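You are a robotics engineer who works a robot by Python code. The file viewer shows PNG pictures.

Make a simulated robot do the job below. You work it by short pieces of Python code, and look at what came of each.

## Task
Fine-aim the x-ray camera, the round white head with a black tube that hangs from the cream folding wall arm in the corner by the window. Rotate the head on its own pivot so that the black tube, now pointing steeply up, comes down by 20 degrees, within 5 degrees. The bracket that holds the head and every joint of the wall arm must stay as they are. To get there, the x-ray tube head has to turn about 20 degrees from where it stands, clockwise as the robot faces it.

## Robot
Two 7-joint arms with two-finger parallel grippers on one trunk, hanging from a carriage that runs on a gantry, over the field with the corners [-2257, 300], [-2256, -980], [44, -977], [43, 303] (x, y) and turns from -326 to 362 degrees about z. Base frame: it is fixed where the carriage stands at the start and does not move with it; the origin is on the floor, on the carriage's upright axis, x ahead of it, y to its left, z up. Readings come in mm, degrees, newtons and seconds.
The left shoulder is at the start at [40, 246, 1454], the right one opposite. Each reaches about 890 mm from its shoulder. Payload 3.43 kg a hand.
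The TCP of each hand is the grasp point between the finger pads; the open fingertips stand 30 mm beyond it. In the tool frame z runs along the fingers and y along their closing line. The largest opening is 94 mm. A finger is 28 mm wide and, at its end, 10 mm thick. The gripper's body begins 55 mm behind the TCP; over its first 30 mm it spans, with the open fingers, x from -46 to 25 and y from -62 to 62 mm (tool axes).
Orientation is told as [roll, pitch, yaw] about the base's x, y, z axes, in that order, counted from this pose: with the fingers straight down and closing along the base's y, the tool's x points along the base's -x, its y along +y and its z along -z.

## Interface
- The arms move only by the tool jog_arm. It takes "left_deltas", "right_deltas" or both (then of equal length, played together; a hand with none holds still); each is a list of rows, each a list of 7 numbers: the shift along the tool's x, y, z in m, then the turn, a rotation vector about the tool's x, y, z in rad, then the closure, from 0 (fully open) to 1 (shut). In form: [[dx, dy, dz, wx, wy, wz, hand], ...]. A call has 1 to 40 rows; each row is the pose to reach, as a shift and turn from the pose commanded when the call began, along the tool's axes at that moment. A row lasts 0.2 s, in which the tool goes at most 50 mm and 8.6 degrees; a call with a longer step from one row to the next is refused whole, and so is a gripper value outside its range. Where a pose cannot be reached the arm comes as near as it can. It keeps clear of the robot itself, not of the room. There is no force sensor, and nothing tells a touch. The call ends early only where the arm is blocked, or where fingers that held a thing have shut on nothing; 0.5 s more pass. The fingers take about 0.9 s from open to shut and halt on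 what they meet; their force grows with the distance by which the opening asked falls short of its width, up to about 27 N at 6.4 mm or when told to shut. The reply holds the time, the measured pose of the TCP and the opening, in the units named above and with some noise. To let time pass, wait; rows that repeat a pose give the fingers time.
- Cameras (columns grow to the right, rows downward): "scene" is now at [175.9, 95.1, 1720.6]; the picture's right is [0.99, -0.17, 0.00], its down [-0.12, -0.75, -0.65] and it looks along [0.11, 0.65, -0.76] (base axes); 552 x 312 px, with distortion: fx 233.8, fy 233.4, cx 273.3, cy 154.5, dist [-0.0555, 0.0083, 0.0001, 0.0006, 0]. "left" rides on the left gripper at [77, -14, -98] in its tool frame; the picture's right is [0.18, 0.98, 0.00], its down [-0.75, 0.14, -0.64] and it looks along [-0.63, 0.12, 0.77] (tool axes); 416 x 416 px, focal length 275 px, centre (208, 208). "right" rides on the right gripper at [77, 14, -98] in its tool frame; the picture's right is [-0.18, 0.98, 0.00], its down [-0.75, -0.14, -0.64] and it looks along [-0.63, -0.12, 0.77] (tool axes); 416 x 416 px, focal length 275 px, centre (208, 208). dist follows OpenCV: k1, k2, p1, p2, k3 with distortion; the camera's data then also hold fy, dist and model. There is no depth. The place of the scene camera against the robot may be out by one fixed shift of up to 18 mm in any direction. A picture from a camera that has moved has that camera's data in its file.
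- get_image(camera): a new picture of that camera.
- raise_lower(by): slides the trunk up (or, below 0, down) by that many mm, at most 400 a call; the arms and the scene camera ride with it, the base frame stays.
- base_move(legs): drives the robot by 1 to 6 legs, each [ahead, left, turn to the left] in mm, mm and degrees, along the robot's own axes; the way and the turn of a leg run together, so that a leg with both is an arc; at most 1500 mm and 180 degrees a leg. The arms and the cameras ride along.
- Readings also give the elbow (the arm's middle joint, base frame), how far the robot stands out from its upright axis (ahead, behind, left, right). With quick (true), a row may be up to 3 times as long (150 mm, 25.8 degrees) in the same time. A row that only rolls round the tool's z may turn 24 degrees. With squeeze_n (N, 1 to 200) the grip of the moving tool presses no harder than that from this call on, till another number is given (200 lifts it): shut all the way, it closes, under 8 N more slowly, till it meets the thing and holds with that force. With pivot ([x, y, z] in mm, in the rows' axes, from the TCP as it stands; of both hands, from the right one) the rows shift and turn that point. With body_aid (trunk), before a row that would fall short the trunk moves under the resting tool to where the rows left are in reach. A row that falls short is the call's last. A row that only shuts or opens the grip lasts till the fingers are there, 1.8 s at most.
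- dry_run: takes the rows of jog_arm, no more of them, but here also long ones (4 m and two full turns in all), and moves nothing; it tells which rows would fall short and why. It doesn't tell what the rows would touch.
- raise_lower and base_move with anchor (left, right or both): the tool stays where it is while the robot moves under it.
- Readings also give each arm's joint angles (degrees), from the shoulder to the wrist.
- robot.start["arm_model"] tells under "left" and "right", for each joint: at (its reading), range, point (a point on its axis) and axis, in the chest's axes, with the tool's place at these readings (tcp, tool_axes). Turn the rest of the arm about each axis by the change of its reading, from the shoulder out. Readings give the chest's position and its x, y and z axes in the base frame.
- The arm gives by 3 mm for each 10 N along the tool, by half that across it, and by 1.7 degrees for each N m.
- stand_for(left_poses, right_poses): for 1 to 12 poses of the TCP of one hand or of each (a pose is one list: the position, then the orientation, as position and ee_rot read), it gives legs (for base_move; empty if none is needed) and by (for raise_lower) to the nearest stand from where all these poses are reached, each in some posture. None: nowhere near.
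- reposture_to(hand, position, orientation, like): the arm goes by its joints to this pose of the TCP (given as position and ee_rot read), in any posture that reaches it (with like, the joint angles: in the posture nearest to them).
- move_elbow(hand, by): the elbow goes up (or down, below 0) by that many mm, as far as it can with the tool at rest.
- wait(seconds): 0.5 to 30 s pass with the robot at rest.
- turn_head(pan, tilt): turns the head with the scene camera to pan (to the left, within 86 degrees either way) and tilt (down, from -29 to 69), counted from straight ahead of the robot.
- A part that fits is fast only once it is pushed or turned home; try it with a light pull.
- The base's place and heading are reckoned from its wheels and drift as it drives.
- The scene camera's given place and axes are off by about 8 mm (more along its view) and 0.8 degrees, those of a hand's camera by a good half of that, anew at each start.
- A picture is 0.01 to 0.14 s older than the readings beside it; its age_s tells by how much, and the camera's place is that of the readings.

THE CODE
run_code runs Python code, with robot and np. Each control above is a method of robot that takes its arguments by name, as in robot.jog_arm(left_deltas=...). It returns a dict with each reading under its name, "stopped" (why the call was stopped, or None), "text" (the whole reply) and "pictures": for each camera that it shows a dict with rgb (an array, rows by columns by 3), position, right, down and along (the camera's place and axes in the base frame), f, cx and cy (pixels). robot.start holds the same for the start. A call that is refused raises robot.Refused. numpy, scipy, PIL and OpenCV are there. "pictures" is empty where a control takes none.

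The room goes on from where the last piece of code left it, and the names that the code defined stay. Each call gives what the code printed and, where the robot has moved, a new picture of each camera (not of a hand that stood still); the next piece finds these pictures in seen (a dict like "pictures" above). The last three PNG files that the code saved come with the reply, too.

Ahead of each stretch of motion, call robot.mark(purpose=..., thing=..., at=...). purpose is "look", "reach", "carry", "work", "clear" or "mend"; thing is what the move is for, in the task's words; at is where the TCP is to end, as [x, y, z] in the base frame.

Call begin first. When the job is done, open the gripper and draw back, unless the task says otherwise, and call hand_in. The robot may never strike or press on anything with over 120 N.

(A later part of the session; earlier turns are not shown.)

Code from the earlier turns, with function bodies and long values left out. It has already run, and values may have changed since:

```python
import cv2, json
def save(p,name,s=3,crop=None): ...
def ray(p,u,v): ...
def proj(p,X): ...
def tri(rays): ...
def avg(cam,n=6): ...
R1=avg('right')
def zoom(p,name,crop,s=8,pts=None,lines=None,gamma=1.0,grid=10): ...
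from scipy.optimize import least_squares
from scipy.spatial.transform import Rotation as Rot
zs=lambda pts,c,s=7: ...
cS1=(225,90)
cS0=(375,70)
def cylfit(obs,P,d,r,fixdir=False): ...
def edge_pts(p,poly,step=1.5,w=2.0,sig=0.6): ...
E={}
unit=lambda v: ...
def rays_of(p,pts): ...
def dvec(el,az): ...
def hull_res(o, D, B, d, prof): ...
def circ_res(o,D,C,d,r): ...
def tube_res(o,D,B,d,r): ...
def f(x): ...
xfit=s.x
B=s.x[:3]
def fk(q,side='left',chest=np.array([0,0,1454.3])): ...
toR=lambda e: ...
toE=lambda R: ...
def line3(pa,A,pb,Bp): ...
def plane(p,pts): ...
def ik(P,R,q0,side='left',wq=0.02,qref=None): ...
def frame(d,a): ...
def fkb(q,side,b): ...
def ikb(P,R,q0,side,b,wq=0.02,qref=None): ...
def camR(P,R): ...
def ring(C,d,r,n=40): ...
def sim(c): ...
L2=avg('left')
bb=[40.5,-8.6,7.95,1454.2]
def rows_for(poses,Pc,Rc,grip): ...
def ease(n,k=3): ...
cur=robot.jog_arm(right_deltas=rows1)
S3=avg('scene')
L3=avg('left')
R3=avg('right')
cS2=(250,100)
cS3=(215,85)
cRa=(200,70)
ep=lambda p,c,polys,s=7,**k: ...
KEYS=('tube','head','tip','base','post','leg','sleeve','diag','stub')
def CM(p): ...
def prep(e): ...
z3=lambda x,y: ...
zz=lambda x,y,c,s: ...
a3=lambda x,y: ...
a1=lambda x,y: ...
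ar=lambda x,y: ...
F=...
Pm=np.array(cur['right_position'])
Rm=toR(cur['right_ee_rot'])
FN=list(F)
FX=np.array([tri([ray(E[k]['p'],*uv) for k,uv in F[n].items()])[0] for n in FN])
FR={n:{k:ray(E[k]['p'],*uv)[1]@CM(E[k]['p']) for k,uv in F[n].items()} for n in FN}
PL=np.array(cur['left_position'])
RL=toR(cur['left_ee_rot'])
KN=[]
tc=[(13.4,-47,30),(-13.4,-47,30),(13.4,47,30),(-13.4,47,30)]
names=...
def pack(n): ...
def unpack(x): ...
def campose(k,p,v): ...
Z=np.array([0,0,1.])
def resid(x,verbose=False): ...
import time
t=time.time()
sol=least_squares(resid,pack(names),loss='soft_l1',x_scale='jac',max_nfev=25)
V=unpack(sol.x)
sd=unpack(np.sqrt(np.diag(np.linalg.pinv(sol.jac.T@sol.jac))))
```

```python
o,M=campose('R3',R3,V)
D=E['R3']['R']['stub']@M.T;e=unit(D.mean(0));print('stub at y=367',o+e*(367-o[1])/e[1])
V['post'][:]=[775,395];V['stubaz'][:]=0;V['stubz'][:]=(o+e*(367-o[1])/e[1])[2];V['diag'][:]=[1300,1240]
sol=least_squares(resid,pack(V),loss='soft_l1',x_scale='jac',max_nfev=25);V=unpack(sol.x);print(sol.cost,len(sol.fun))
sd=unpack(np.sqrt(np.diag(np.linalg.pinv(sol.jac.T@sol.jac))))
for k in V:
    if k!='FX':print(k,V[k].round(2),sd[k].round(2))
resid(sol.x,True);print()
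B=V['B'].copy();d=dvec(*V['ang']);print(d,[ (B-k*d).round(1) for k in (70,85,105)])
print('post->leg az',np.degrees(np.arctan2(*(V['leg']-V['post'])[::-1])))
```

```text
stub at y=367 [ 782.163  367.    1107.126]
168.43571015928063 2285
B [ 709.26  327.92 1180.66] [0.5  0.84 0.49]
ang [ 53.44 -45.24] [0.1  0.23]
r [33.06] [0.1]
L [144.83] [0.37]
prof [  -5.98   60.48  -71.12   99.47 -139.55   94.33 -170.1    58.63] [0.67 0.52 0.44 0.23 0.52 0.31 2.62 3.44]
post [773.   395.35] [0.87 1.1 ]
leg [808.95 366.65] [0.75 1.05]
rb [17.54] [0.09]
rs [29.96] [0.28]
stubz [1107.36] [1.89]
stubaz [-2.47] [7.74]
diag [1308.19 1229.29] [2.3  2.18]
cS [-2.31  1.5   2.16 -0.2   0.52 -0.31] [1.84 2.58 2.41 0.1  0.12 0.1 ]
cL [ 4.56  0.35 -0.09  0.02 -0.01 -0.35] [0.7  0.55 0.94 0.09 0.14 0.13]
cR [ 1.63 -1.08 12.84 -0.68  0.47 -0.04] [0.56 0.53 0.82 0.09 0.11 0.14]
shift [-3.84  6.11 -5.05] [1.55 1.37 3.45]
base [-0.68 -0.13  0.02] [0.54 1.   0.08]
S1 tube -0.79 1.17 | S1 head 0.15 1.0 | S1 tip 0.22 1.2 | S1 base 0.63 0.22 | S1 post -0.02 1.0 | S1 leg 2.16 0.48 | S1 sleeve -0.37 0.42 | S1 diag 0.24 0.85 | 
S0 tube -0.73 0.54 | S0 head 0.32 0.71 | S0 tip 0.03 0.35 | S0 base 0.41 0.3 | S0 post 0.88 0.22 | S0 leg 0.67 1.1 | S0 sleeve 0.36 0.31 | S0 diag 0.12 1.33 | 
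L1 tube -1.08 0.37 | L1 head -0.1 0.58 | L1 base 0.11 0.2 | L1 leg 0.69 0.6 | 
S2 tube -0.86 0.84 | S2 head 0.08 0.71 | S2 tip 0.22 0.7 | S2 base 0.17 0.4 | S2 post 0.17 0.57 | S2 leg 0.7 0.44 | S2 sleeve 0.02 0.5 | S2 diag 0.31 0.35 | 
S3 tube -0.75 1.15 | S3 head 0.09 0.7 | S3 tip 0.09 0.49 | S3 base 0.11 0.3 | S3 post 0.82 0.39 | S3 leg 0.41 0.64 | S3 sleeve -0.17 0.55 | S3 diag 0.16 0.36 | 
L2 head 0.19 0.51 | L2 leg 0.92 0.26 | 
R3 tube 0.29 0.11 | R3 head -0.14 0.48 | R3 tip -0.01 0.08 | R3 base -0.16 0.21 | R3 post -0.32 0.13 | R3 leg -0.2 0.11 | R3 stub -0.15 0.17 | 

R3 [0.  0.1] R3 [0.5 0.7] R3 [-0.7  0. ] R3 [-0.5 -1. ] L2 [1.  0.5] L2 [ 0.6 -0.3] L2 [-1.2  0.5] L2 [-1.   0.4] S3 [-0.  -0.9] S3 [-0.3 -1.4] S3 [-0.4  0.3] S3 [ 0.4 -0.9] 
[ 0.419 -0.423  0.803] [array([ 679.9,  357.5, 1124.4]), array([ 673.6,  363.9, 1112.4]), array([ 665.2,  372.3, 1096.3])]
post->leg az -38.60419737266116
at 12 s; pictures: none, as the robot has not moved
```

```python
V0={k:v.copy() for k,v in V.items()};B0=B.copy();d0=d.copy()
Cp=np.array([670.7,366.7,1107.0]);AX=np.array([1.,0,0])
a0=unit(np.cross(Z,d));t0=np.cross(a0,d);G=B+100*d
phi=12;Rg=frame(d,np.cos(np.radians(phi))*a0+np.sin(np.radians(phi))*t0)
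def slerp(Ra,Rb,s):return Rot.from_rotvec(s*Rot.from_matrix(Rb@Ra.T).as_rotvec()).as_matrix()@Ra
c2=G-95*Rg[:,2];c1=G-135*Rg[:,2]
tt=np.linspace(0,1,200)[:,None];cv=(1-tt)**3*Pm+3*(1-tt)**2*tt*c1+3*(1-tt)*tt**2*c2+tt**3*G
al=np.r_[0,np.cumsum(np.linalg.norm(np.diff(cv,axis=0),axis=1))];print(al[-1]);al/=al[-1]
poses=[]
for s_ in ease(13,3):
    P=np.array([np.interp(s_,al,cv[:,i]) for i in range(3)]);u=min(1,s_/.8);R=slerp(Rm,Rg,np.sin(u*np.pi/2));poses.append((P,R));print((R.T@(G-P)).round(1),end=' ')
def arc(P,R,deg,C=Cp,ax=AX):
    Q=Rot.from_rotvec(np.radians(deg)*ax).as_matrix();return C+Q@(P-C),Q@R
turn=[arc(G,Rg,a) for a in np.linspace(2,24,12)]
print(robot.dry_run(right_deltas=rows_for(poses+turn,Pm,Rm,0))['text'])
q=np.array(cur['right_joint angles'])
for P,R in (poses+turn)[::3]:
    q,e=ikb(P,R,q,'right',bb);print(q.round(0),round(e,1))
```

```text
211.19792042766218
[-17.9 -16.2 179.8] [-15.9 -16.2 172.7] [-13.  -15.1 162. ] [ -9.3 -12.1 147.7] [ -5.9  -8.  132.2] [ -3.2  -4.3 114.5] [-1.5 -2.3 94.6] [-0.6 -1.4 73.8] [-0.2 -0.8 52.8] [-0.  -0.2 31.7] [-0.  -0.  15.8] [-0.  -0.   5.3] [0. 0. 0.] every row is in reach
[ 46.  25. -69.  86.  14.   2. -93.] 0.0
[ 47.  19. -69.  90.  15. -19. -97.] 0.0
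[ 52.   7. -69.  81.  16. -33. -99.] 0.0
[ 57.  -4. -68.  61.  14. -29. -97.] 0.0
[ 60. -11. -67.  47.  12. -23. -95.] 0.0
[ 57.  -8. -66.  50.  16. -19. -93.] 0.0
[ 54.  -7. -65.  50.  19. -14. -91.] 0.0
[ 51.  -7. -64.  49.  22.  -8. -88.] 0.0
[ 49.  -7. -63.  47.  25.  -1. -85.] 0.0
at 12 s; pictures: scene
```

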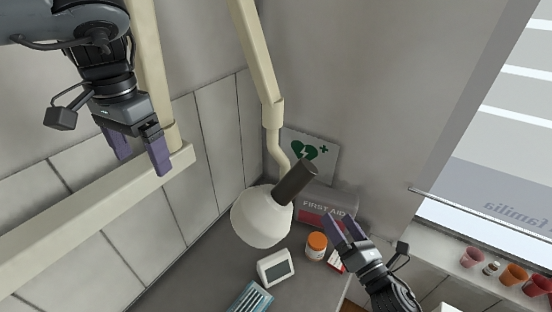

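```python
robot.mark(purpose='reach',thing='black tube of the x-ray camera',at=[float(v) for v in G])
cur=robot.jog_arm(right_deltas=rows_for(poses,Pm,Rm,0));print(cur['text'],cur['stopped']);print(G,toE(Rg))
S4=avg('scene');L4=avg('left');R4=avg('right')
def fixed(k,p):
    o,M=campose(k,p,V0);q=dict(p);q.update(position=o,right=M[:,0],down=M[:,1],along=M[:,2]);return q
def overlay(p,Bv,dv):
    ls=[proj(p,ring(Bv+a*dv,dv,r)) for a,r in [(0,33),(144.8,33)]+list(V0['prof'].reshape(4,2)[:2])]
    w=p['position']-Bv;w=w-(w@dv)*dv;D=np.linalg.norm(w);w/=D;u=np.cross(dv,w);c=33/D
    for sg in (1,-1):
        n=c*w+sg*np.sqrt(1-c*c)*u;ls.append(proj(p,np.array([Bv+33*n+a*dv for a in np.linspace(0,144,10)])))
    return ls
zoom(R4,'a.png',(0,0,416,416),3,grid=0,lines=overlay(fixed('R4',R4),B,d))
zoom(S4,'b.png',(200,60,400,290),5,gamma=0.8,grid=0,lines=overlay(fixed('S4',S4),B,d))
```

```text
time_s: 15.4
left_position: [429.9, 455.5, 1486.5]
left_ee_rot: [0.1, 0.1, 8.0]
left_opening: 93.9
left_joint angles: [-16.3, 146.5, 22.0, 91.6, -82.0, 52.9, 115.5]
left_elbow: [128.7, 433.2, 1721.1]
right_position: [752.3, 285.5, 1260.4]
right_ee_rot: [-77.8, 53.3, 134.9]
right_opening: 94.1
right_joint angles: [59.9, -10.5, -66.7, 47.4, 11.9, -23.0, -95.1]
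right_elbow: [388.1, -117.8, 1301.1]
right joints allow a turn about the tool's z of: [70.0, -170.0]
trunk travel left (down, up): [-607.0, 174.0]
robot x, y, heading: [39.2, -5.5, 8.0]
stands out: [794.0, 94.0, 503.0, 313.0]
chest position: [40.5, -8.6, 1454.1]
chest axes: [[0.9903, 0.1386, 0.0], [-0.1386, 0.9903, -0.0001], [0.0, 0.0, 1.0]]
head pan, tilt: [25.0, 37.9] None
[ 751.202  285.625 1260.981] [-78.     53.441 134.757]
at 15 s; pictures: scene, right, a.png, b.png
```

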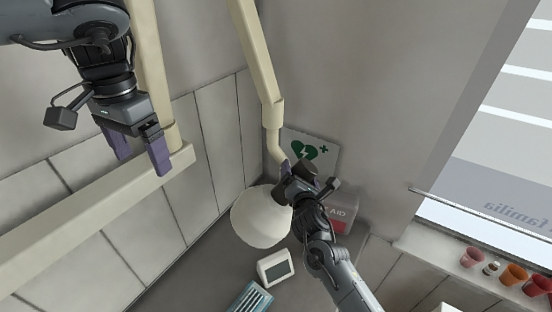

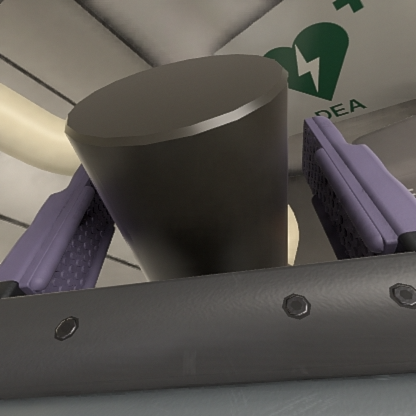

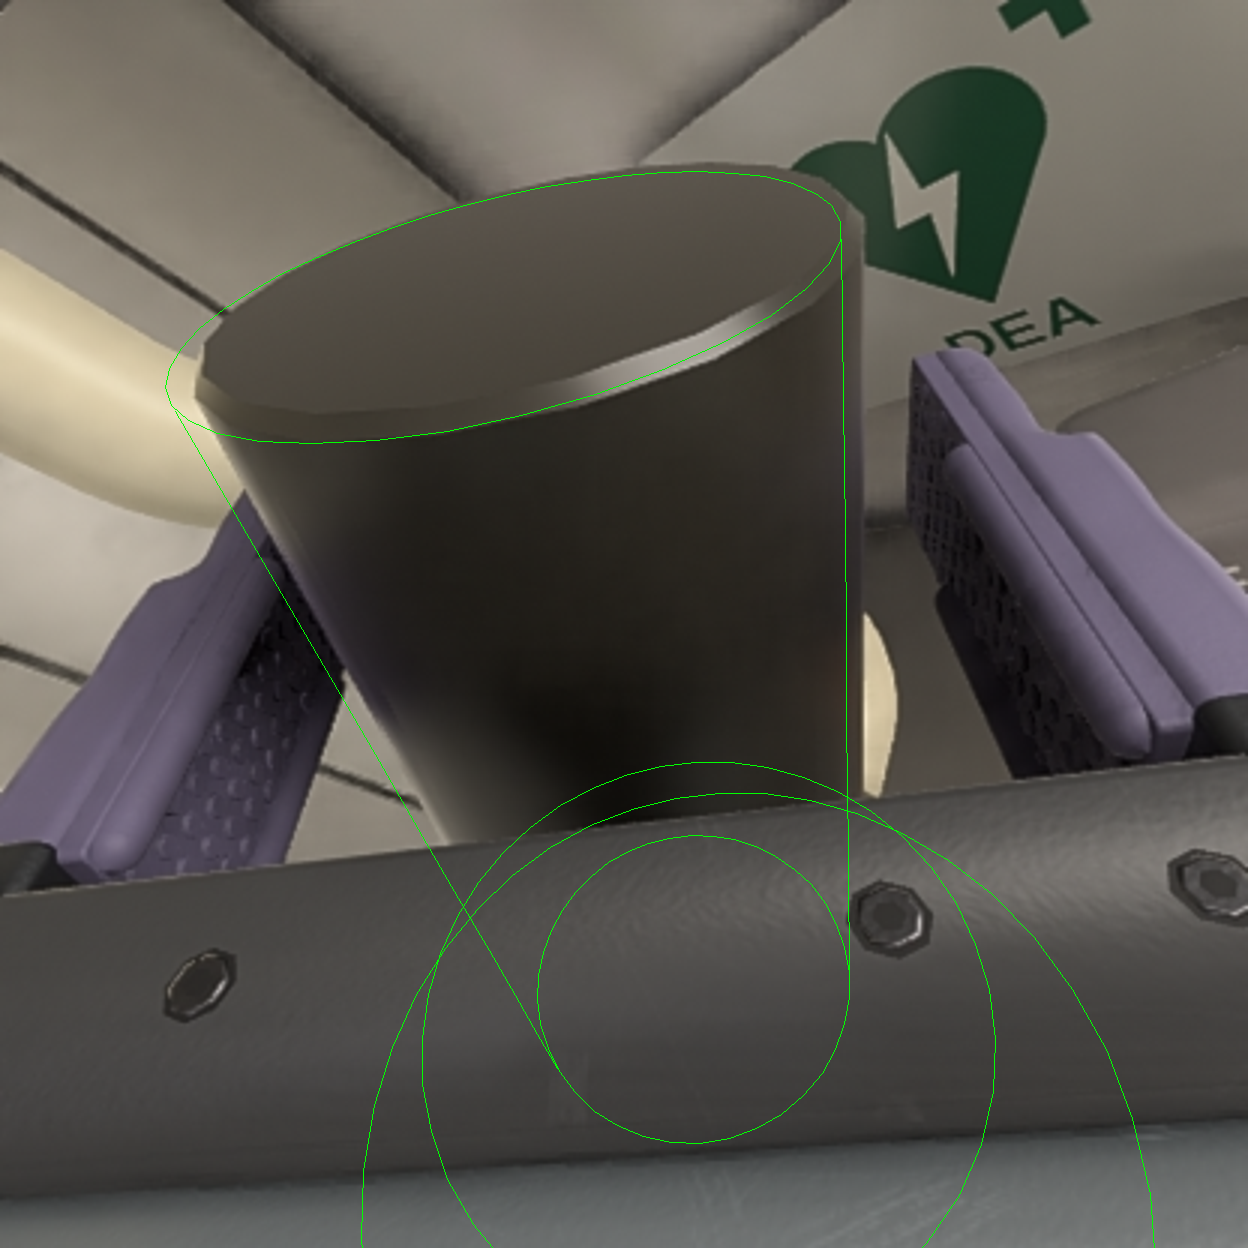

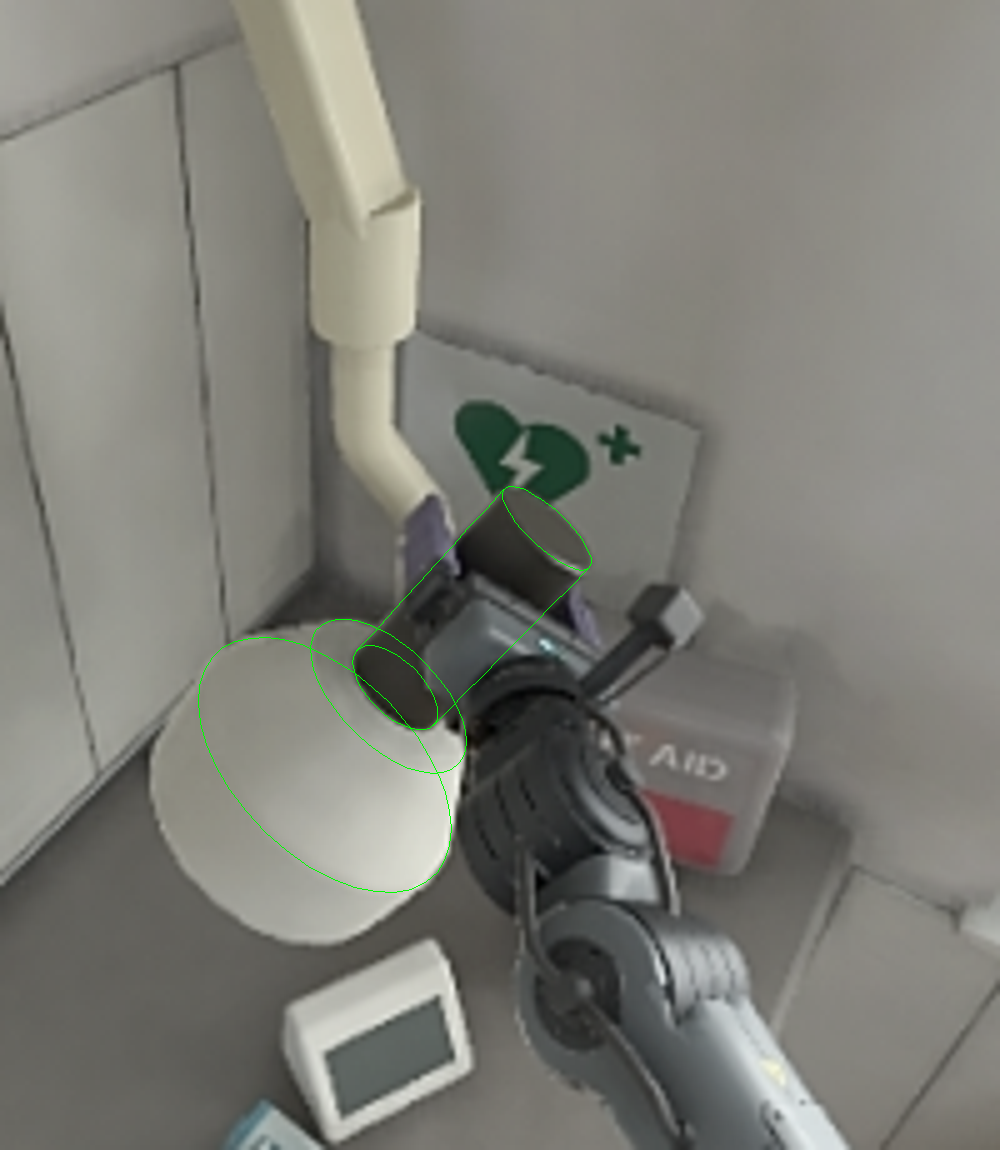

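```python
o,M=campose('R3',R3,V0);oT=Rm.T@(o-Pm);MT=Rm.T@M;print(oT)
def tube_in_tool(p,polys=None):
    tb=ep(p,(0,0),polys or [[(210,425),(242,482)],[(358,688),(440,830)],[(864,275),(863,785)]],3,w=3)
    tp=ep(p,(0,0),[[(250,297),(330,250),(440,208)],[(480,198),(560,178),(630,167),(710,163),(780,168)]],3,w=3)
    Dt=rays_of(p,np.vstack([x for x in tb if len(x)]))@CM(p)@MT.T;Dp=rays_of(p,np.vstack([x for x in tp if len(x)]))@CM(p)@MT.T
    def f(x):
        dv=unit([1,x[2],x[3]]);P=np.array([0,x[0],x[1]])
        return np.r_[tube_res(oT,Dt,P,dv,33.2),circ_res(oT,Dp,P+x[4]*dv,dv,31.7),x[3]*20]
    s=least_squares(f,[0,0,0,0,45],loss='soft_l1',f_scale=.2);return s.x[:2],np.degrees(s.x[2:4]),s.x[4],s.fun.std(),len(s.fun)
print(tube_in_tool(R4))
P4=np.array(cur['right_position']);R4m=toR(cur['right_ee_rot']);print(R4m.T@(G-P4),R4m.T@d,R4m.T@(R4['position']-P4))
def shift(pa,pb,box):
    g=lambda p:cv2.cvtColor(p['rgb'],cv2.COLOR_RGB2GRAY).astype(np.float32)
    A=g(pa)[box[1]:box[3],box[0]:box[2]];W=np.array([[1,0,box[0]],[0,1,box[1]]],np.float32)
    try: cc,W=cv2.findTransformECC(A,g(pb),W,cv2.MOTION_TRANSLATION,(3,100,1e-6),None,1)
    except cv2.error: return None
    return (W[:,2]-box[:2]).round(2),round(cc,3)
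SB=dict(sleeve=(264,94,287,130),bend=(263,130,283,155),link2=(225,3,262,50),link1=(135,5,165,70),beam=(176,135,200,168),wall=(225,66,243,90),disp=(255,250,292,288))
LB=dict(leg=(95,218,126,244),beam=(220,215,275,262),disp=(100,60,160,100),head=(140,115,185,205))
def check(S,L):
    print({k:shift(S3,S,b) for k,b in SB.items()});print({k:shift(L3,L,b) for k,b in LB.items()})
check(S4,L4)
```

```text
[ 69.727  14.043 -87.161]
(array([-0.665, -0.553]), array([-0.332, -0.013]), np.float64(45.97534818276231), np.float64(0.16163831020137784), 280)
[-0.05  -0.87  -0.894] [ 1.    -0.002 -0.002] [ 76.732  15.171 -96.916]
{'sleeve': (array([0.06, 0.02]), 0.997), 'bend': (array([ 0.01, -0.03]), 0.999), 'link2': (array([ 0.02, -0.07]), 0.999), 'link1': (array([ 0.01, -0.07]), 0.999), 'beam': (array([ 0.05, -0.09]), 0.991), 'wall': (array([ 0.06, -0.01]), 0.995), 'disp': (array([0.04, 0.01]), 0.999)}
{'leg': (array([-0.01, -0.02]), 0.992), 'beam': (array([-0.05,  0.08]), 0.998), 'disp': (array([-0.04,  0.02]), 0.999), 'head': (array([-0.03, -0.06]), 0.998)}
at 15 s; pictures: none, as the robot has not moved
```

```python
robot.mark(purpose='reach',thing='black tube of the x-ray camera',at=[float(v) for v in G])
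cur=robot.jog_arm(right_deltas=[[0,0,0,0,0,0,1]])
print({k:cur[k] for k in ('right_position','right_ee_rot','right_opening','right_joint angles','stopped')})
S5=avg('scene');L5=avg('left');R5=avg('right');check(S5,L5)
g5=dict(cur)
```

```text
{'right_position': [752.1, 285.8, 1260.7], 'right_ee_rot': [-77.8, 53.3, 134.9], 'right_opening': 72.5, 'right_joint angles': [59.9, -10.5, -66.7, 47.5, 11.9, -23.0, -95.1], 'stopped': None}
{'sleeve': (array([0.06, 0.02]), 0.998), 'bend': (array([ 0.03, -0.05]), 0.999), 'link2': (array([ 0.03, -0.11]), 0.999), 'link1': (array([-0.02, -0.17]), 0.999), 'beam': (array([ 0.06, -0.07]), 0.992), 'wall': (array([ 0.05, -0.  ]), 0.991), 'disp': (array([0.04, 0.  ]), 0.998)}
{'leg': (array([-0.03, -0.08]), 0.993), 'beam': (array([-0.13,  0.04]), 0.997), 'disp': (array([-0.03, -0.01]), 0.999), 'head': (array([-0.03, -0.07]), 0.998)}
at 17 s; pictures: scene, right
```

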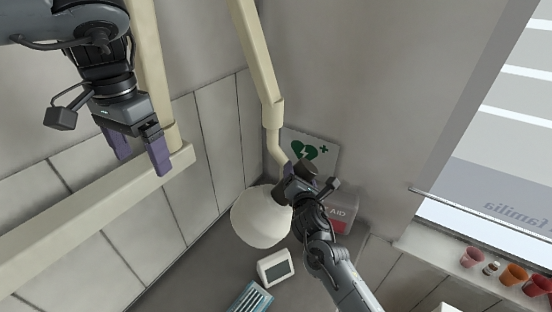

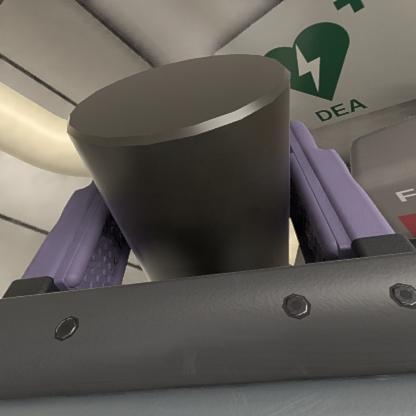

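```python
Pg=(np.array(g5['right_position'])+G)/2;Rgm=slerp(toR(g5['right_ee_rot']),Rg,.5)
def turn_to(a_from,angles,grip=1):
    Pc,Rc=arc(Pg,Rgm,a_from)
    r=robot.jog_arm(right_deltas=rows_for([arc(Pg,Rgm,a) for a in angles],Pc,Rc,grip))
    Pe,Re=arc(np.array(g5['right_position']),toR(g5['right_ee_rot']),angles[-1])
    print({k:r[k] for k in ('right_position','right_ee_rot','right_opening','right_joint angles','stopped')})
    print('lag',np.array(r['right_position'])-Pe,np.degrees(Rot.from_matrix(toR(r['right_ee_rot'])@Re.T).as_rotvec()))
    return r
robot.mark(purpose='work',thing='x-ray camera head',at=[float(v) for v in arc(Pg,Rgm,21.5)[0]])
cur=turn_to(0,[.6,1.5,2.4,3])
S6=avg('scene');L6=avg('left');R6=avg('right');check(S6,L6)
pl=[[(216,425),(340,645)],[(872,275),(869,360)],[(868,690),(868,785)],[(400,745),(445,830)]]
print(tube_in_tool(R5,pl));print(tube_in_tool(R6,pl))
```

```text
{'right_position': [751.4, 278.7, 1257.4], 'right_ee_rot': [-80.1, 51.9, 132.8], 'right_opening': 72.5, 'right_joint angles': [58.7, -9.3, -66.6, 49.1, 13.4, -22.0, -94.7], 'stopped': None}
lag [-0.7    0.833  1.145] [-1.023 -0.031 -0.273]
{'sleeve': (array([0.57, 0.52]), 0.977), 'bend': (array([0.48, 0.43]), 0.991), 'link2': (array([ 0.01, -1.66]), 0.998), 'link1': (array([ 0.28, -0.59]), 0.995), 'beam': (array([0.39, 0.34]), 0.986), 'wall': (array([0.12, 0.24]), 0.981), 'disp': (array([0.11, 0.26]), 0.995)}
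{'leg': (array([-0.91, -0.46]), 0.972), 'beam': (array([-1.24, -0.63]), 0.993), 'disp': (array([-0.15, -0.27]), 0.997), 'head': (array([-0.83, -0.57]), 0.992)}
(array([-0.173, -0.81 ]), array([-0.164,  0.117]), np.float64(45.994810228497315), np.float64(0.1624223145895692), 233)
(array([-0.177, -0.828]), array([-0.165,  0.234]), np.float64(45.98506452689134), np.float64(0.15819285881509268), 233)
at 18 s; pictures: scene, right
```

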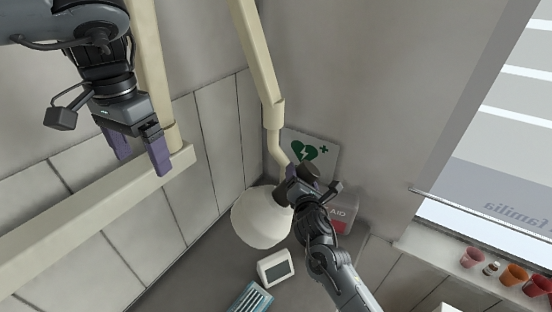

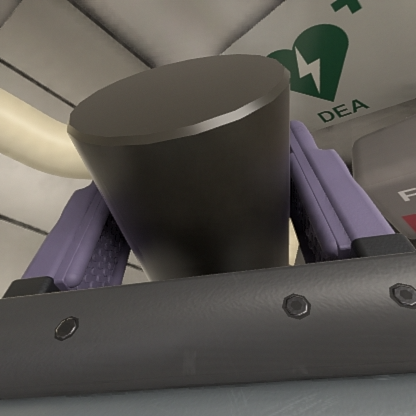

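```python
P5=np.array(g5['right_position']);R5m=toR(g5['right_ee_rot'])
def cmd(a,off):
    P,R=arc(Pg,Rgm,a);return P+off,R
def state(r):
    Q=toR(r['right_ee_rot'])@R5m.T
    print({k:r[k] for k in ('right_position','right_ee_rot','right_opening','right_joint angles','stopped')})
    print('turned',np.degrees(Rot.from_matrix(Q).as_rotvec()),'centre moved',np.array(r['right_position'])+Q@(Cp-P5)-Cp)
def turn2(a_from,o_from,a_to,o_to,n):
    ps=[cmd(a_from+(a_to-a_from)*s,o_from+(o_to-o_from)*min(1,2*s)) for s in ease(n,1)]
    r=robot.jog_arm(right_deltas=rows_for(ps,*cmd(a_from,o_from),1));state(r);return r
off1=np.array([.2,2.0,.3])
cur=turn2(3,np.zeros(3),14,off1,13)
S7=avg('scene');L7=avg('left');R7=avg('right');check(S7,L7);print(tube_in_tool(R7,pl))
```

```text
{'right_position': [751.6, 254.1, 1240.4], 'right_ee_rot': [-90.4, 43.6, 125.0], 'right_opening': 72.5, 'right_joint angles': [53.5, -7.0, -65.2, 50.4, 19.6, -13.2, -90.7], 'stopped': None}
turned [12.764 -0.211 -0.418] centre moved [0.74  0.877 1.143]
{'sleeve': (array([0.34, 0.35]), 0.98), 'bend': (array([0.29, 0.24]), 0.995), 'link2': (array([-0.01, -1.2 ]), 0.998), 'link1': (array([ 0.11, -0.67]), 0.996), 'beam': (array([0.27, 0.23]), 0.992), 'wall': (array([0.07, 0.19]), 0.991), 'disp': (array([0.03, 0.18]), 0.995)}
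{'leg': (array([-0.61, -0.22]), 0.977), 'beam': (array([-0.77, -0.46]), 0.992), 'disp': (array([-0.  , -0.23]), 0.997), 'head': (array([-0.55, -0.08]), 0.951)}
(array([-0.078, -1.07 ]), array([-0.334,  0.579]), np.float64(46.11139022227583), np.float64(0.18168470863707956), 232)
at 21 s; pictures: scene, right
```

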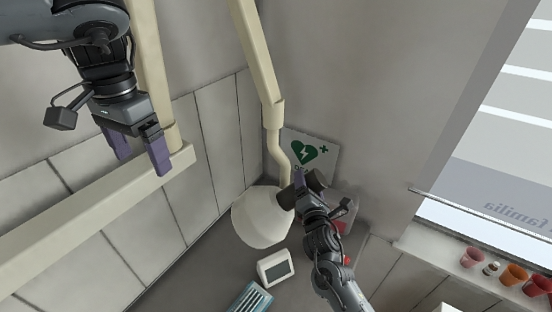

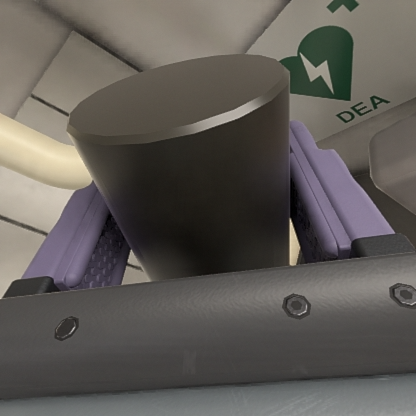

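```python
off2=np.array([.2,2.6,.3])
cur=turn2(14,off1,23.2,off2,11)
S8=avg('scene');L8=avg('left');R8=avg('right');check(S8,L8);print(tube_in_tool(R8,pl))
Q=Rot.from_rotvec(np.radians(21.8)*AX).as_matrix();B8=Cp+Q@(B0-Cp);d8=Q@d0;print(d8,np.degrees(np.arcsin(d8[2])))
zoom(S8,'b.png',(200,60,400,290),5,gamma=0.8,grid=0,lines=overlay(fixed('S8',S8),B8,d8))
```

```text
{'right_position': [750.8, 235.8, 1220.6], 'right_ee_rot': [-97.2, 35.7, 121.0], 'right_opening': 72.5, 'right_joint angles': [49.6, -7.1, -63.2, 47.7, 24.5, -3.7, -86.0], 'stopped': None}
turned [22.234 -0.234 -0.074] centre moved [-0.611  2.31   1.639]
{'sleeve': (array([0.17, 0.33]), 0.988), 'bend': (array([0.13, 0.25]), 0.996), 'link2': (array([-0.02, -0.66]), 0.998), 'link1': (array([ 0.04, -0.43]), 0.998), 'beam': (array([0.12, 0.2 ]), 0.993), 'wall': (array([0.04, 0.14]), 0.99), 'disp': (array([-0.04,  0.12]), 0.996)}
{'leg': (array([-0.04, -0.77]), 0.979), 'beam': (array([-0.39, -0.34]), 0.995), 'disp': (array([ 0.04, -0.18]), 0.998), 'head': (array([-0.84, -0.  ]), 0.924)}
(array([-0.04 , -0.995]), array([-0.263,  0.676]), np.float64(46.123366809433314), np.float64(0.22958270838800415), 230)
[ 0.419 -0.691  0.589] 36.06673881930507
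at 23 s; pictures: scene, right, b.png
```

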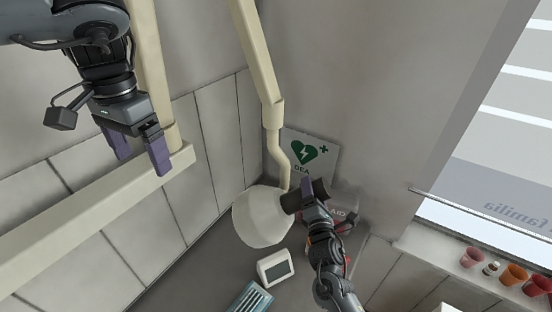

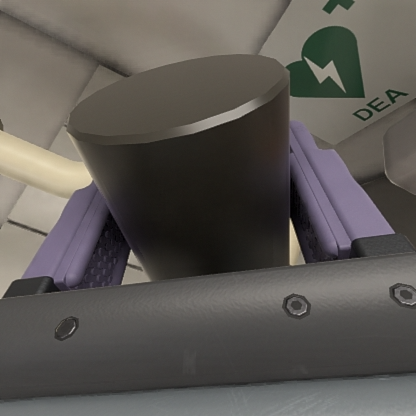

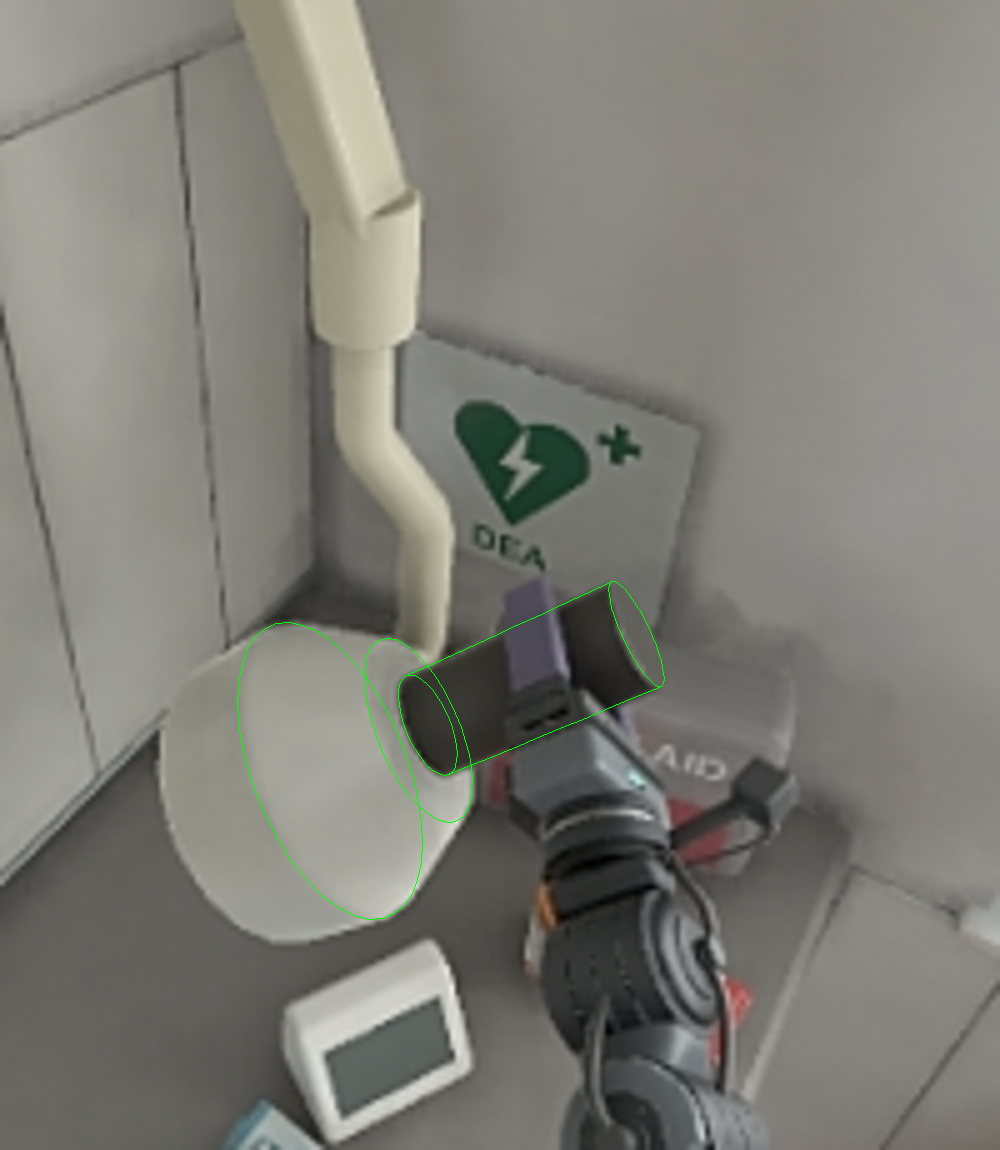

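```python
Pe,Re=cmd(23.2,off2)
robot.mark(purpose='clear',thing='black tube of the x-ray camera',at=[float(v) for v in Pe-160*Re[:,2]])
cur=robot.jog_arm(right_deltas=[[0,0,0,0,0,0,0]]);state(cur)
R9=robot.get_image(camera='right')['pictures']['right'];t9=tube_in_tool(R9,pl);print(t9)
if cur['right_opening']>90 and abs(t9[0][0])<4:
    cur=robot.jog_arm(right_deltas=[[0,0,float(-.16*s),0,0,0,0] for s in ease(8,2)]);print(cur['text'],cur['stopped'])
S10=avg('scene');L10=avg('left');R10=avg('right');check(S10,L10)
zoom(R10,'a.png',(0,0,416,416),3,grid=0,lines=overlay(fixed('R10',R10),B8,d8))
zoom(S10,'b.png',(200,60,400,290),5,gamma=0.8,grid=0,lines=overlay(fixed('S10',S10),B8,d8))
```

```text
{'right_position': [751.9, 235.4, 1217.5], 'right_ee_rot': [-97.4, 35.1, 121.2], 'right_opening': 93.9, 'right_joint angles': [49.4, -7.4, -63.0, 47.0, 24.4, -2.7, -85.4], 'stopped': None}
turned [22.833 -0.004  0.204] centre moved [-0.578  2.622  0.174]
(array([ -6.249, -80.815]), array([-9.427,  7.138]), np.float64(62.53409972506332), np.float64(0.3831625331228647), 122)
{'sleeve': (array([0.2 , 0.28]), 0.987), 'bend': (array([0.17, 0.14]), 0.995), 'link2': (array([-0.02, -0.75]), 0.999), 'link1': (array([ 0.02, -0.72]), 0.997), 'beam': (array([0.21, 0.09]), 0.992), 'wall': (array([0.09, 0.02]), 0.989), 'disp': (array([0.05, 0.08]), 0.997)}
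{'leg': (array([-0.04, -0.67]), 0.984), 'beam': (array([-0.43, -0.28]), 0.995), 'disp': (array([ 0.  , -0.06]), 0.999), 'head': (array([-0.87,  0.1 ]), 0.927)}
at 24 s; pictures: scene, right, a.png, b.png
```

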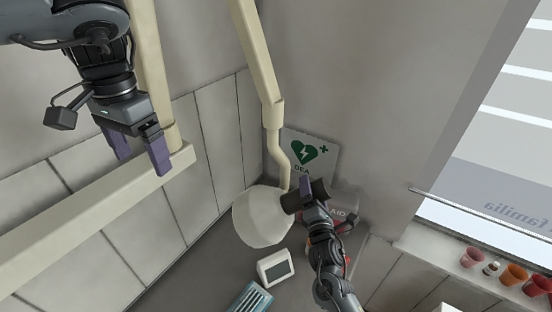

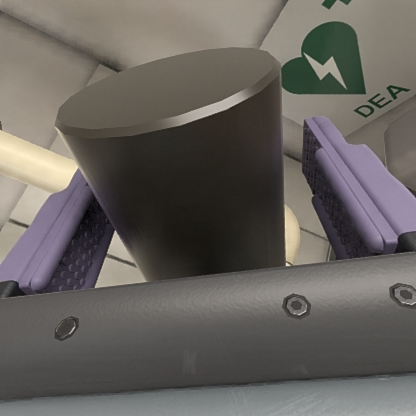

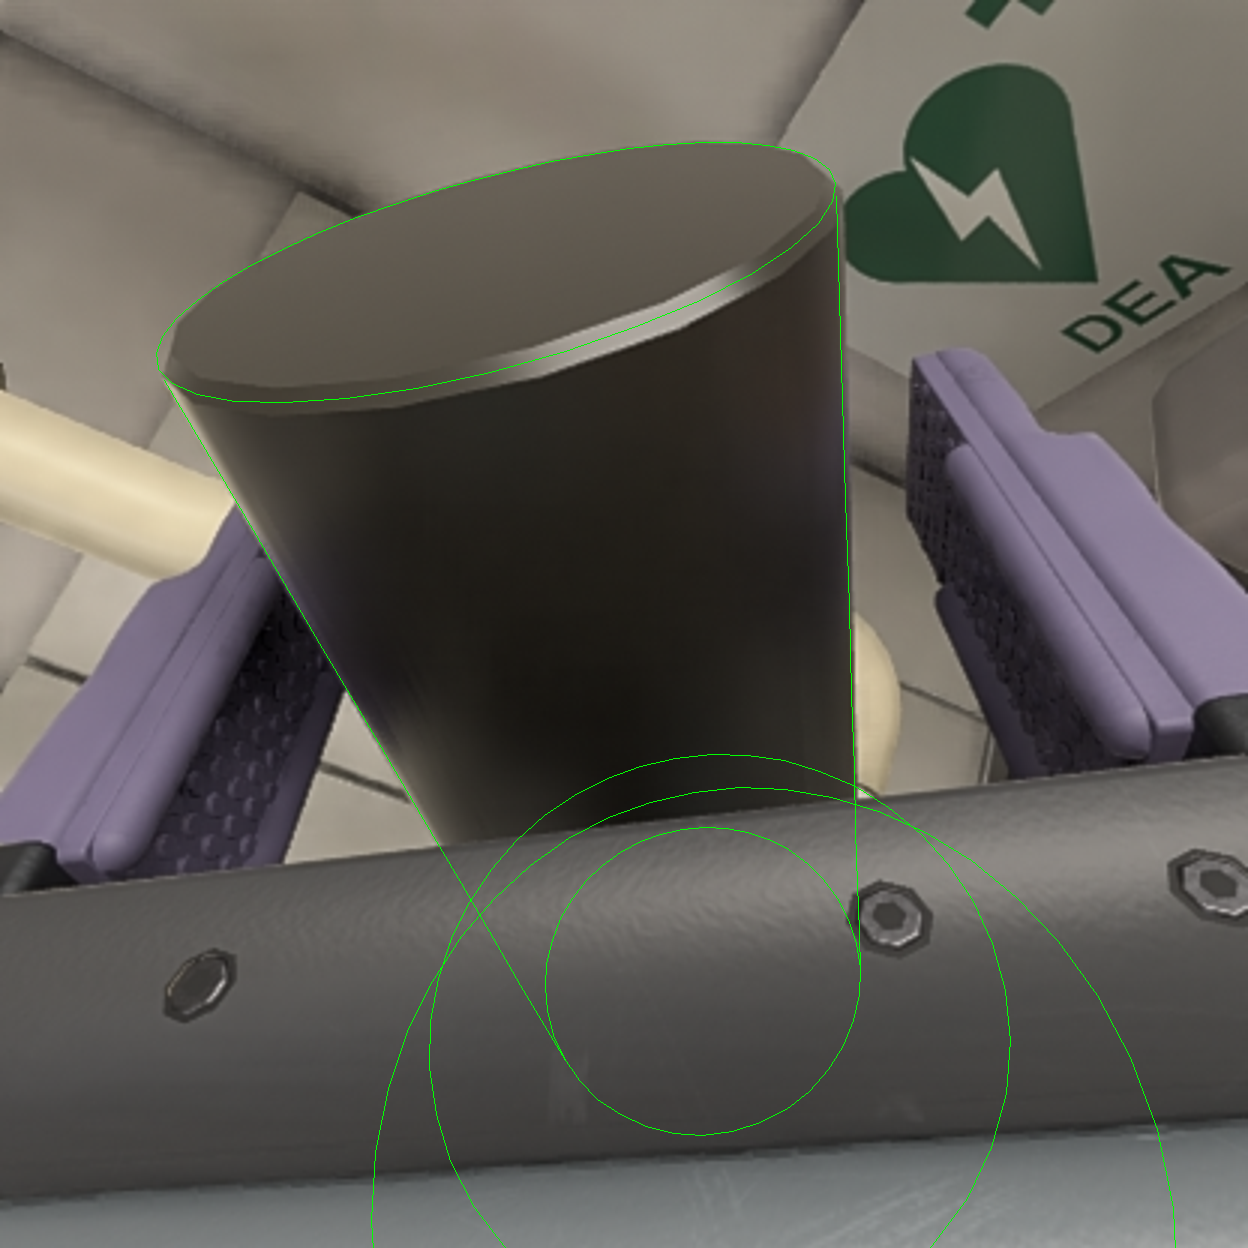

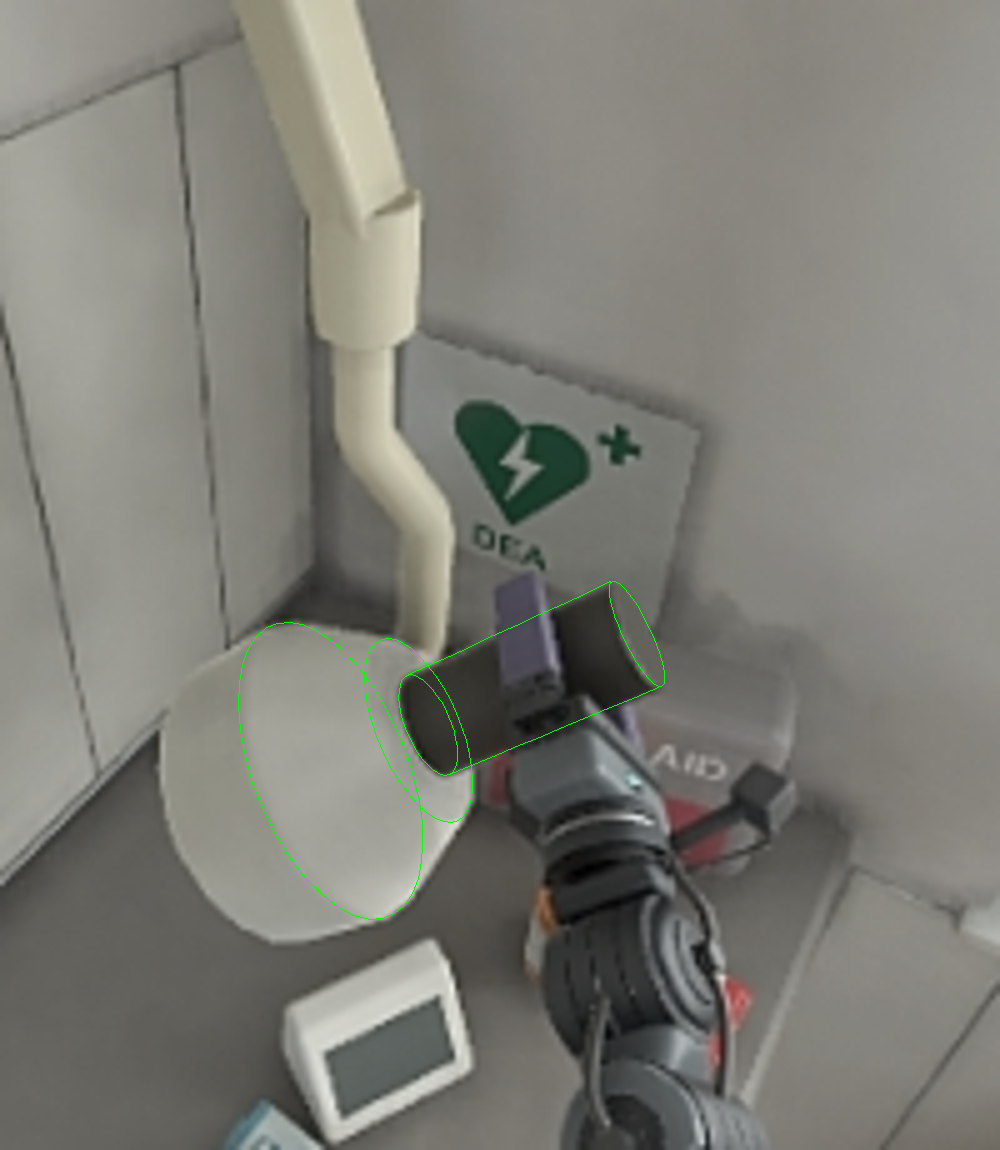

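```python
cur=robot.jog_arm(right_deltas=[[0,0,float(-.16*s),0,0,0,0] for s in ease(8,2)]);print(cur['text'],cur['stopped'])
S11=avg('scene');L11=avg('left');R11=avg('right');check(S11,L11)
print('tube tip shift since release',shift(S8,S11,(316,172,338,196)))
obs=[]
for k,p in (('R11',R11),('S11',S11)):
    q=fixed(k,p);ls=overlay(q,B8,d8)
    obs.append((q,np.vstack([edge_pts(q,l[1:-1],w=3) for l in ls[-2:]])))
(Pf,df,rf),res=cylfit(obs,B8,d8,33)
print(df,rf,res.std(),'elevation',np.degrees(np.arcsin([d0[2],df[2]])),'turn about pivot',np.degrees(np.arctan2(d0[2],-d0[1])-np.arctan2(df[2],-df[1])))
def bracket(q):
    return [proj(q,np.array([np.r_[V0['post'],1400],np.r_[V0['post'],V0['diag'][0]],np.r_[V0['leg'],V0['diag'][1]],np.r_[V0['leg'],1107],Cp]))]
zoom(R11,'a.png',(0,0,416,416),3,grid=0,lines=overlay(fixed('R11',R11),B8,d8)+bracket(fixed('R11',R11)))
zoom(S11,'b.png',(200,60,400,290),5,gamma=0.8,grid=0,lines=overlay(fixed('S11',S11),B8,d8)+bracket(fixed('S11',S11)))
```

```text
time_s: 26.1
left_position: [429.7, 455.5, 1486.4]
left_ee_rot: [0.1, 0.1, 8.0]
left_opening: 93.9
left_joint angles: [-16.3, 146.4, 22.0, 91.6, -82.0, 52.9, 115.5]
left_elbow: [126.7, 435.4, 1725.9]
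right_position: [621.2, 142.7, 1200.9]
right_ee_rot: [-97.4, 35.1, 121.2]
right_opening: 93.9
right_joint angles: [32.8, 15.6, -68.6, 91.2, 34.4, -15.5, -96.2]
right_elbow: [311.6, -285.8, 1179.1]
right joints allow a turn about the tool's z of: [170.0, -120.0]
trunk travel left (down, up): [-607.0, 174.0]
robot x, y, heading: [39.2, -5.5, 8.0]
stands out: [647.0, 94.0, 504.0, 384.0]
chest position: [40.4, -8.7, 1454.1]
chest axes: [[0.9903, 0.1386, -0.0002], [-0.1386, 0.9903, -0.0001], [0.0002, 0.0001, 1.0]]
head pan, tilt: [25.0, 37.9] None
{'sleeve': (array([0.14, 0.11]), 0.989), 'bend': (array([0.16, 0.06]), 0.996), 'link2': (array([-0.01, -0.79]), 0.999), 'link1': (array([ 0.06, -0.68]), 0.997), 'beam': (array([ 0.21, -0.04]), 0.992), 'wall': (array([ 0.06, -0.2 ]), 0.985), 'disp': (array([ 0.02, -0.1 ]), 0.997)}
{'leg': (array([-0.01, -0.34]), 0.984), 'beam': (array([-0.3 ,  0.09]), 0.996), 'disp': (array([0.18, 0.16]), 0.997), 'head': (array([-0.7 ,  0.37]), 0.926)}
tube tip shift since release (array([ 0.2 , -0.02]), 0.986)
[ 0.396 -0.708  0.584] 33.021145540401335 0.7686850344591233 elevation [53.441 35.763] turn about pivot 22.7065874425958
at 26 s; pictures: scene, right, a.png, b.png
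```

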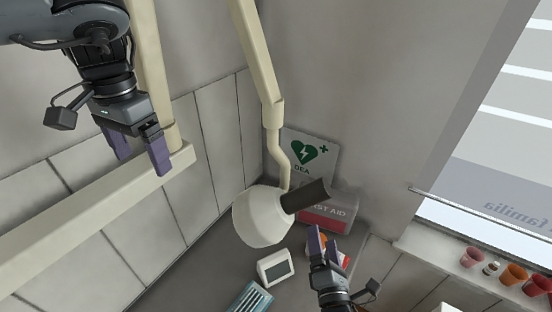

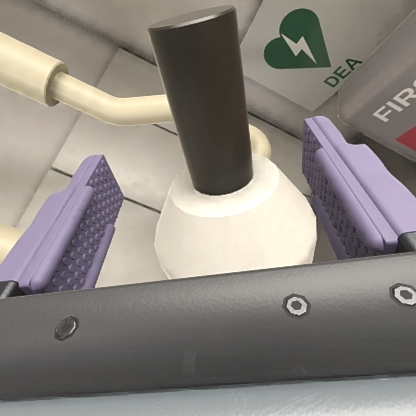

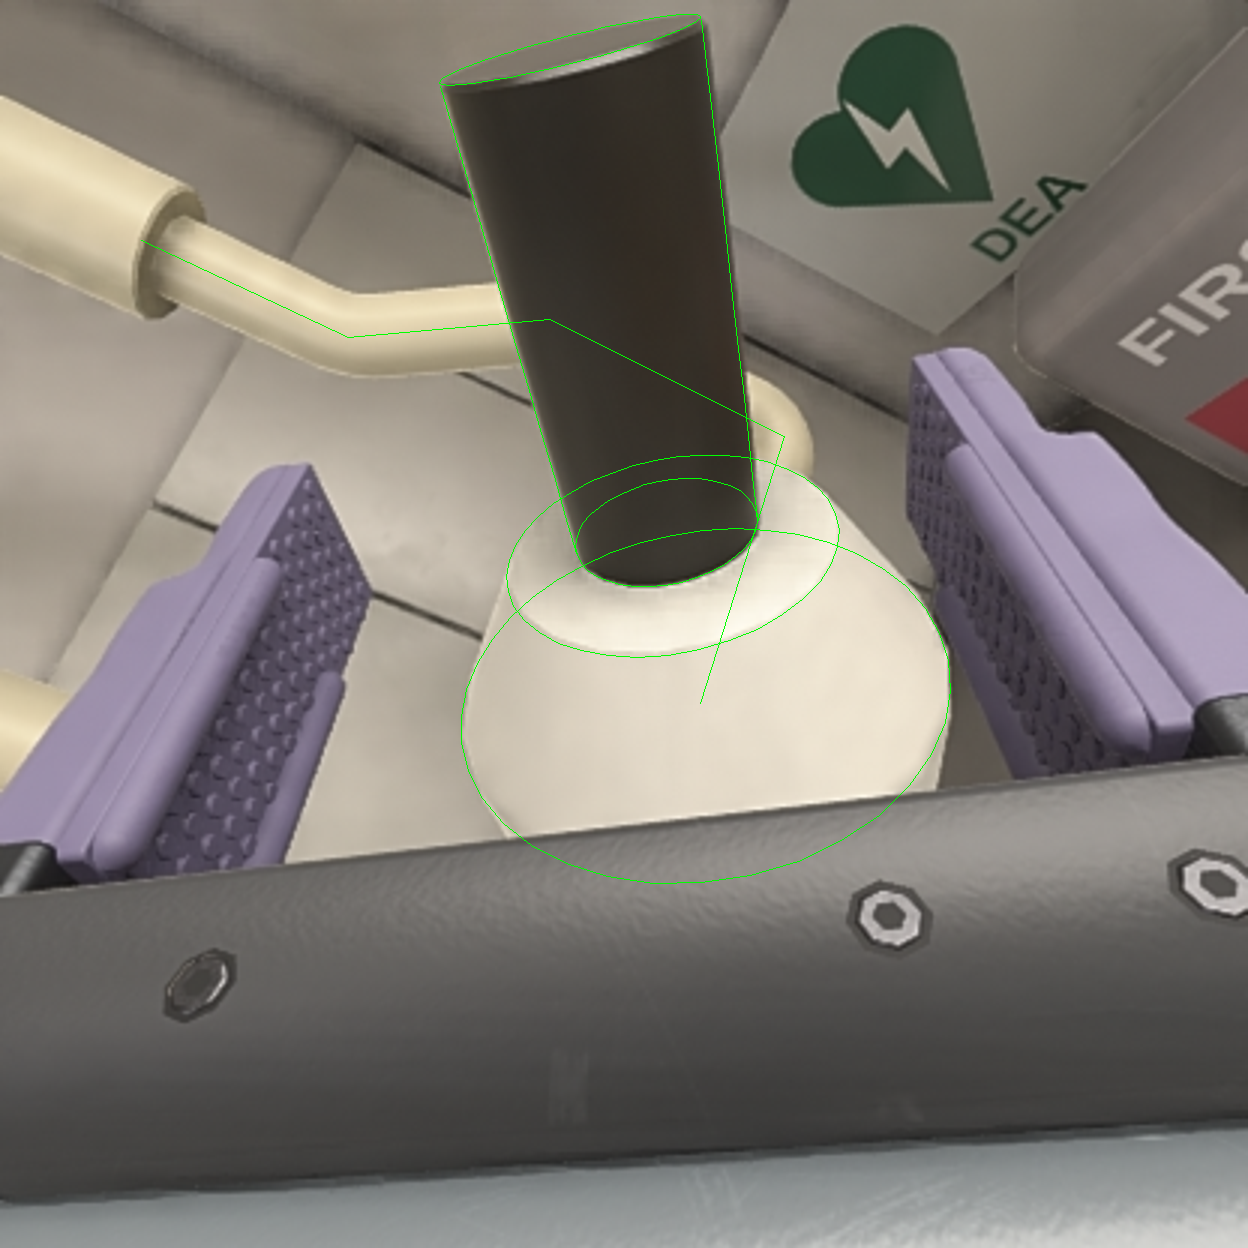

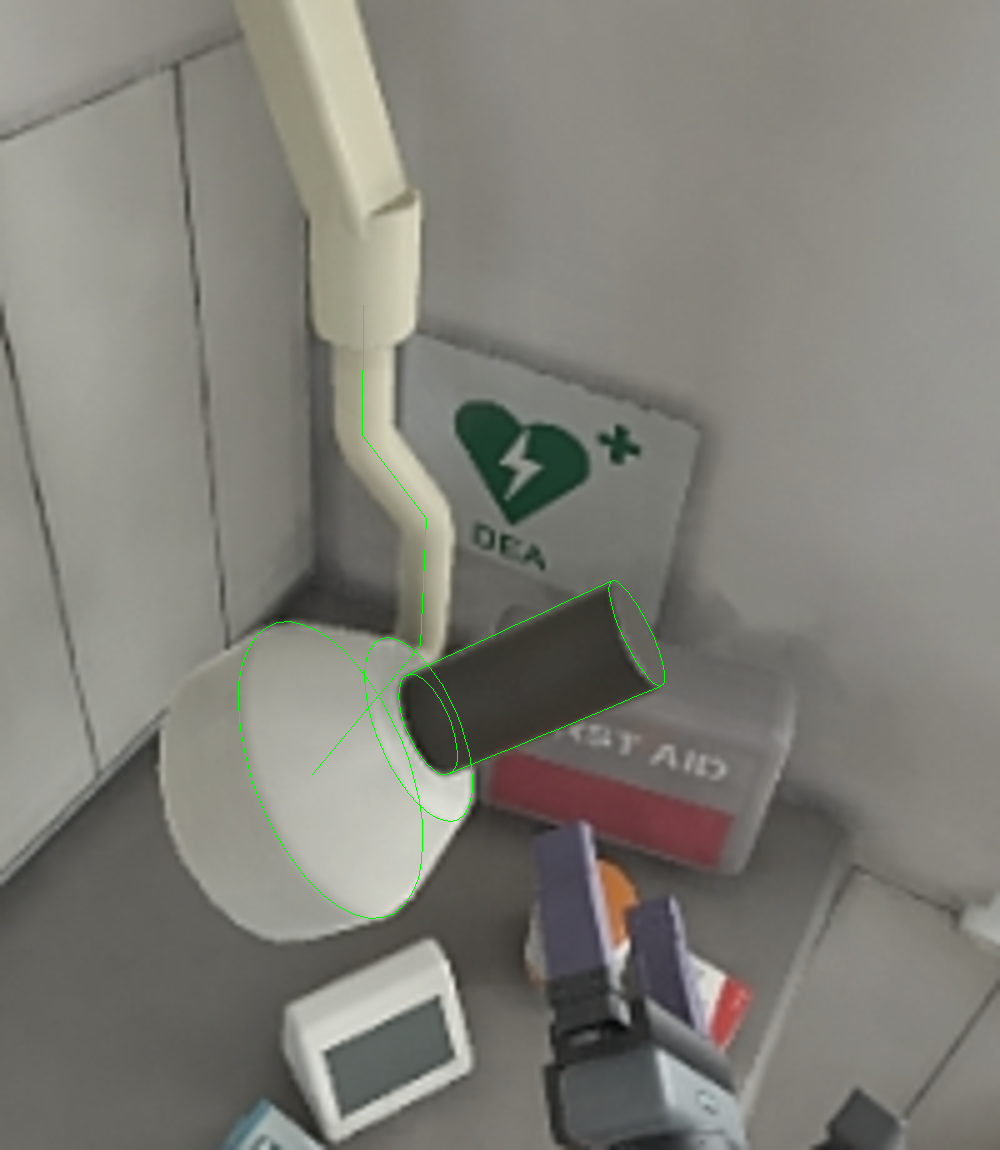

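```python
robot.wait(seconds=2)
S12=avg('scene');R12=avg('right')
print('tube',shift(S11,S12,(300,170,338,205)),shift(R11,R12,(140,2,245,60)),'bracket',shift(R11,R12,(20,50,150,130)))
```

```text
tube (array([-0.  ,  0.12]), 0.997) (array([0.23, 0.36]), 0.998) bracket (array([0.25, 0.28]), 0.997)
at 28 s; pictures: scene
```

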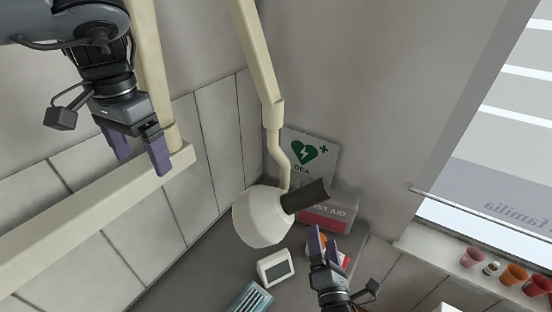

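Request:
hand_in()

```text
Handed in.
```

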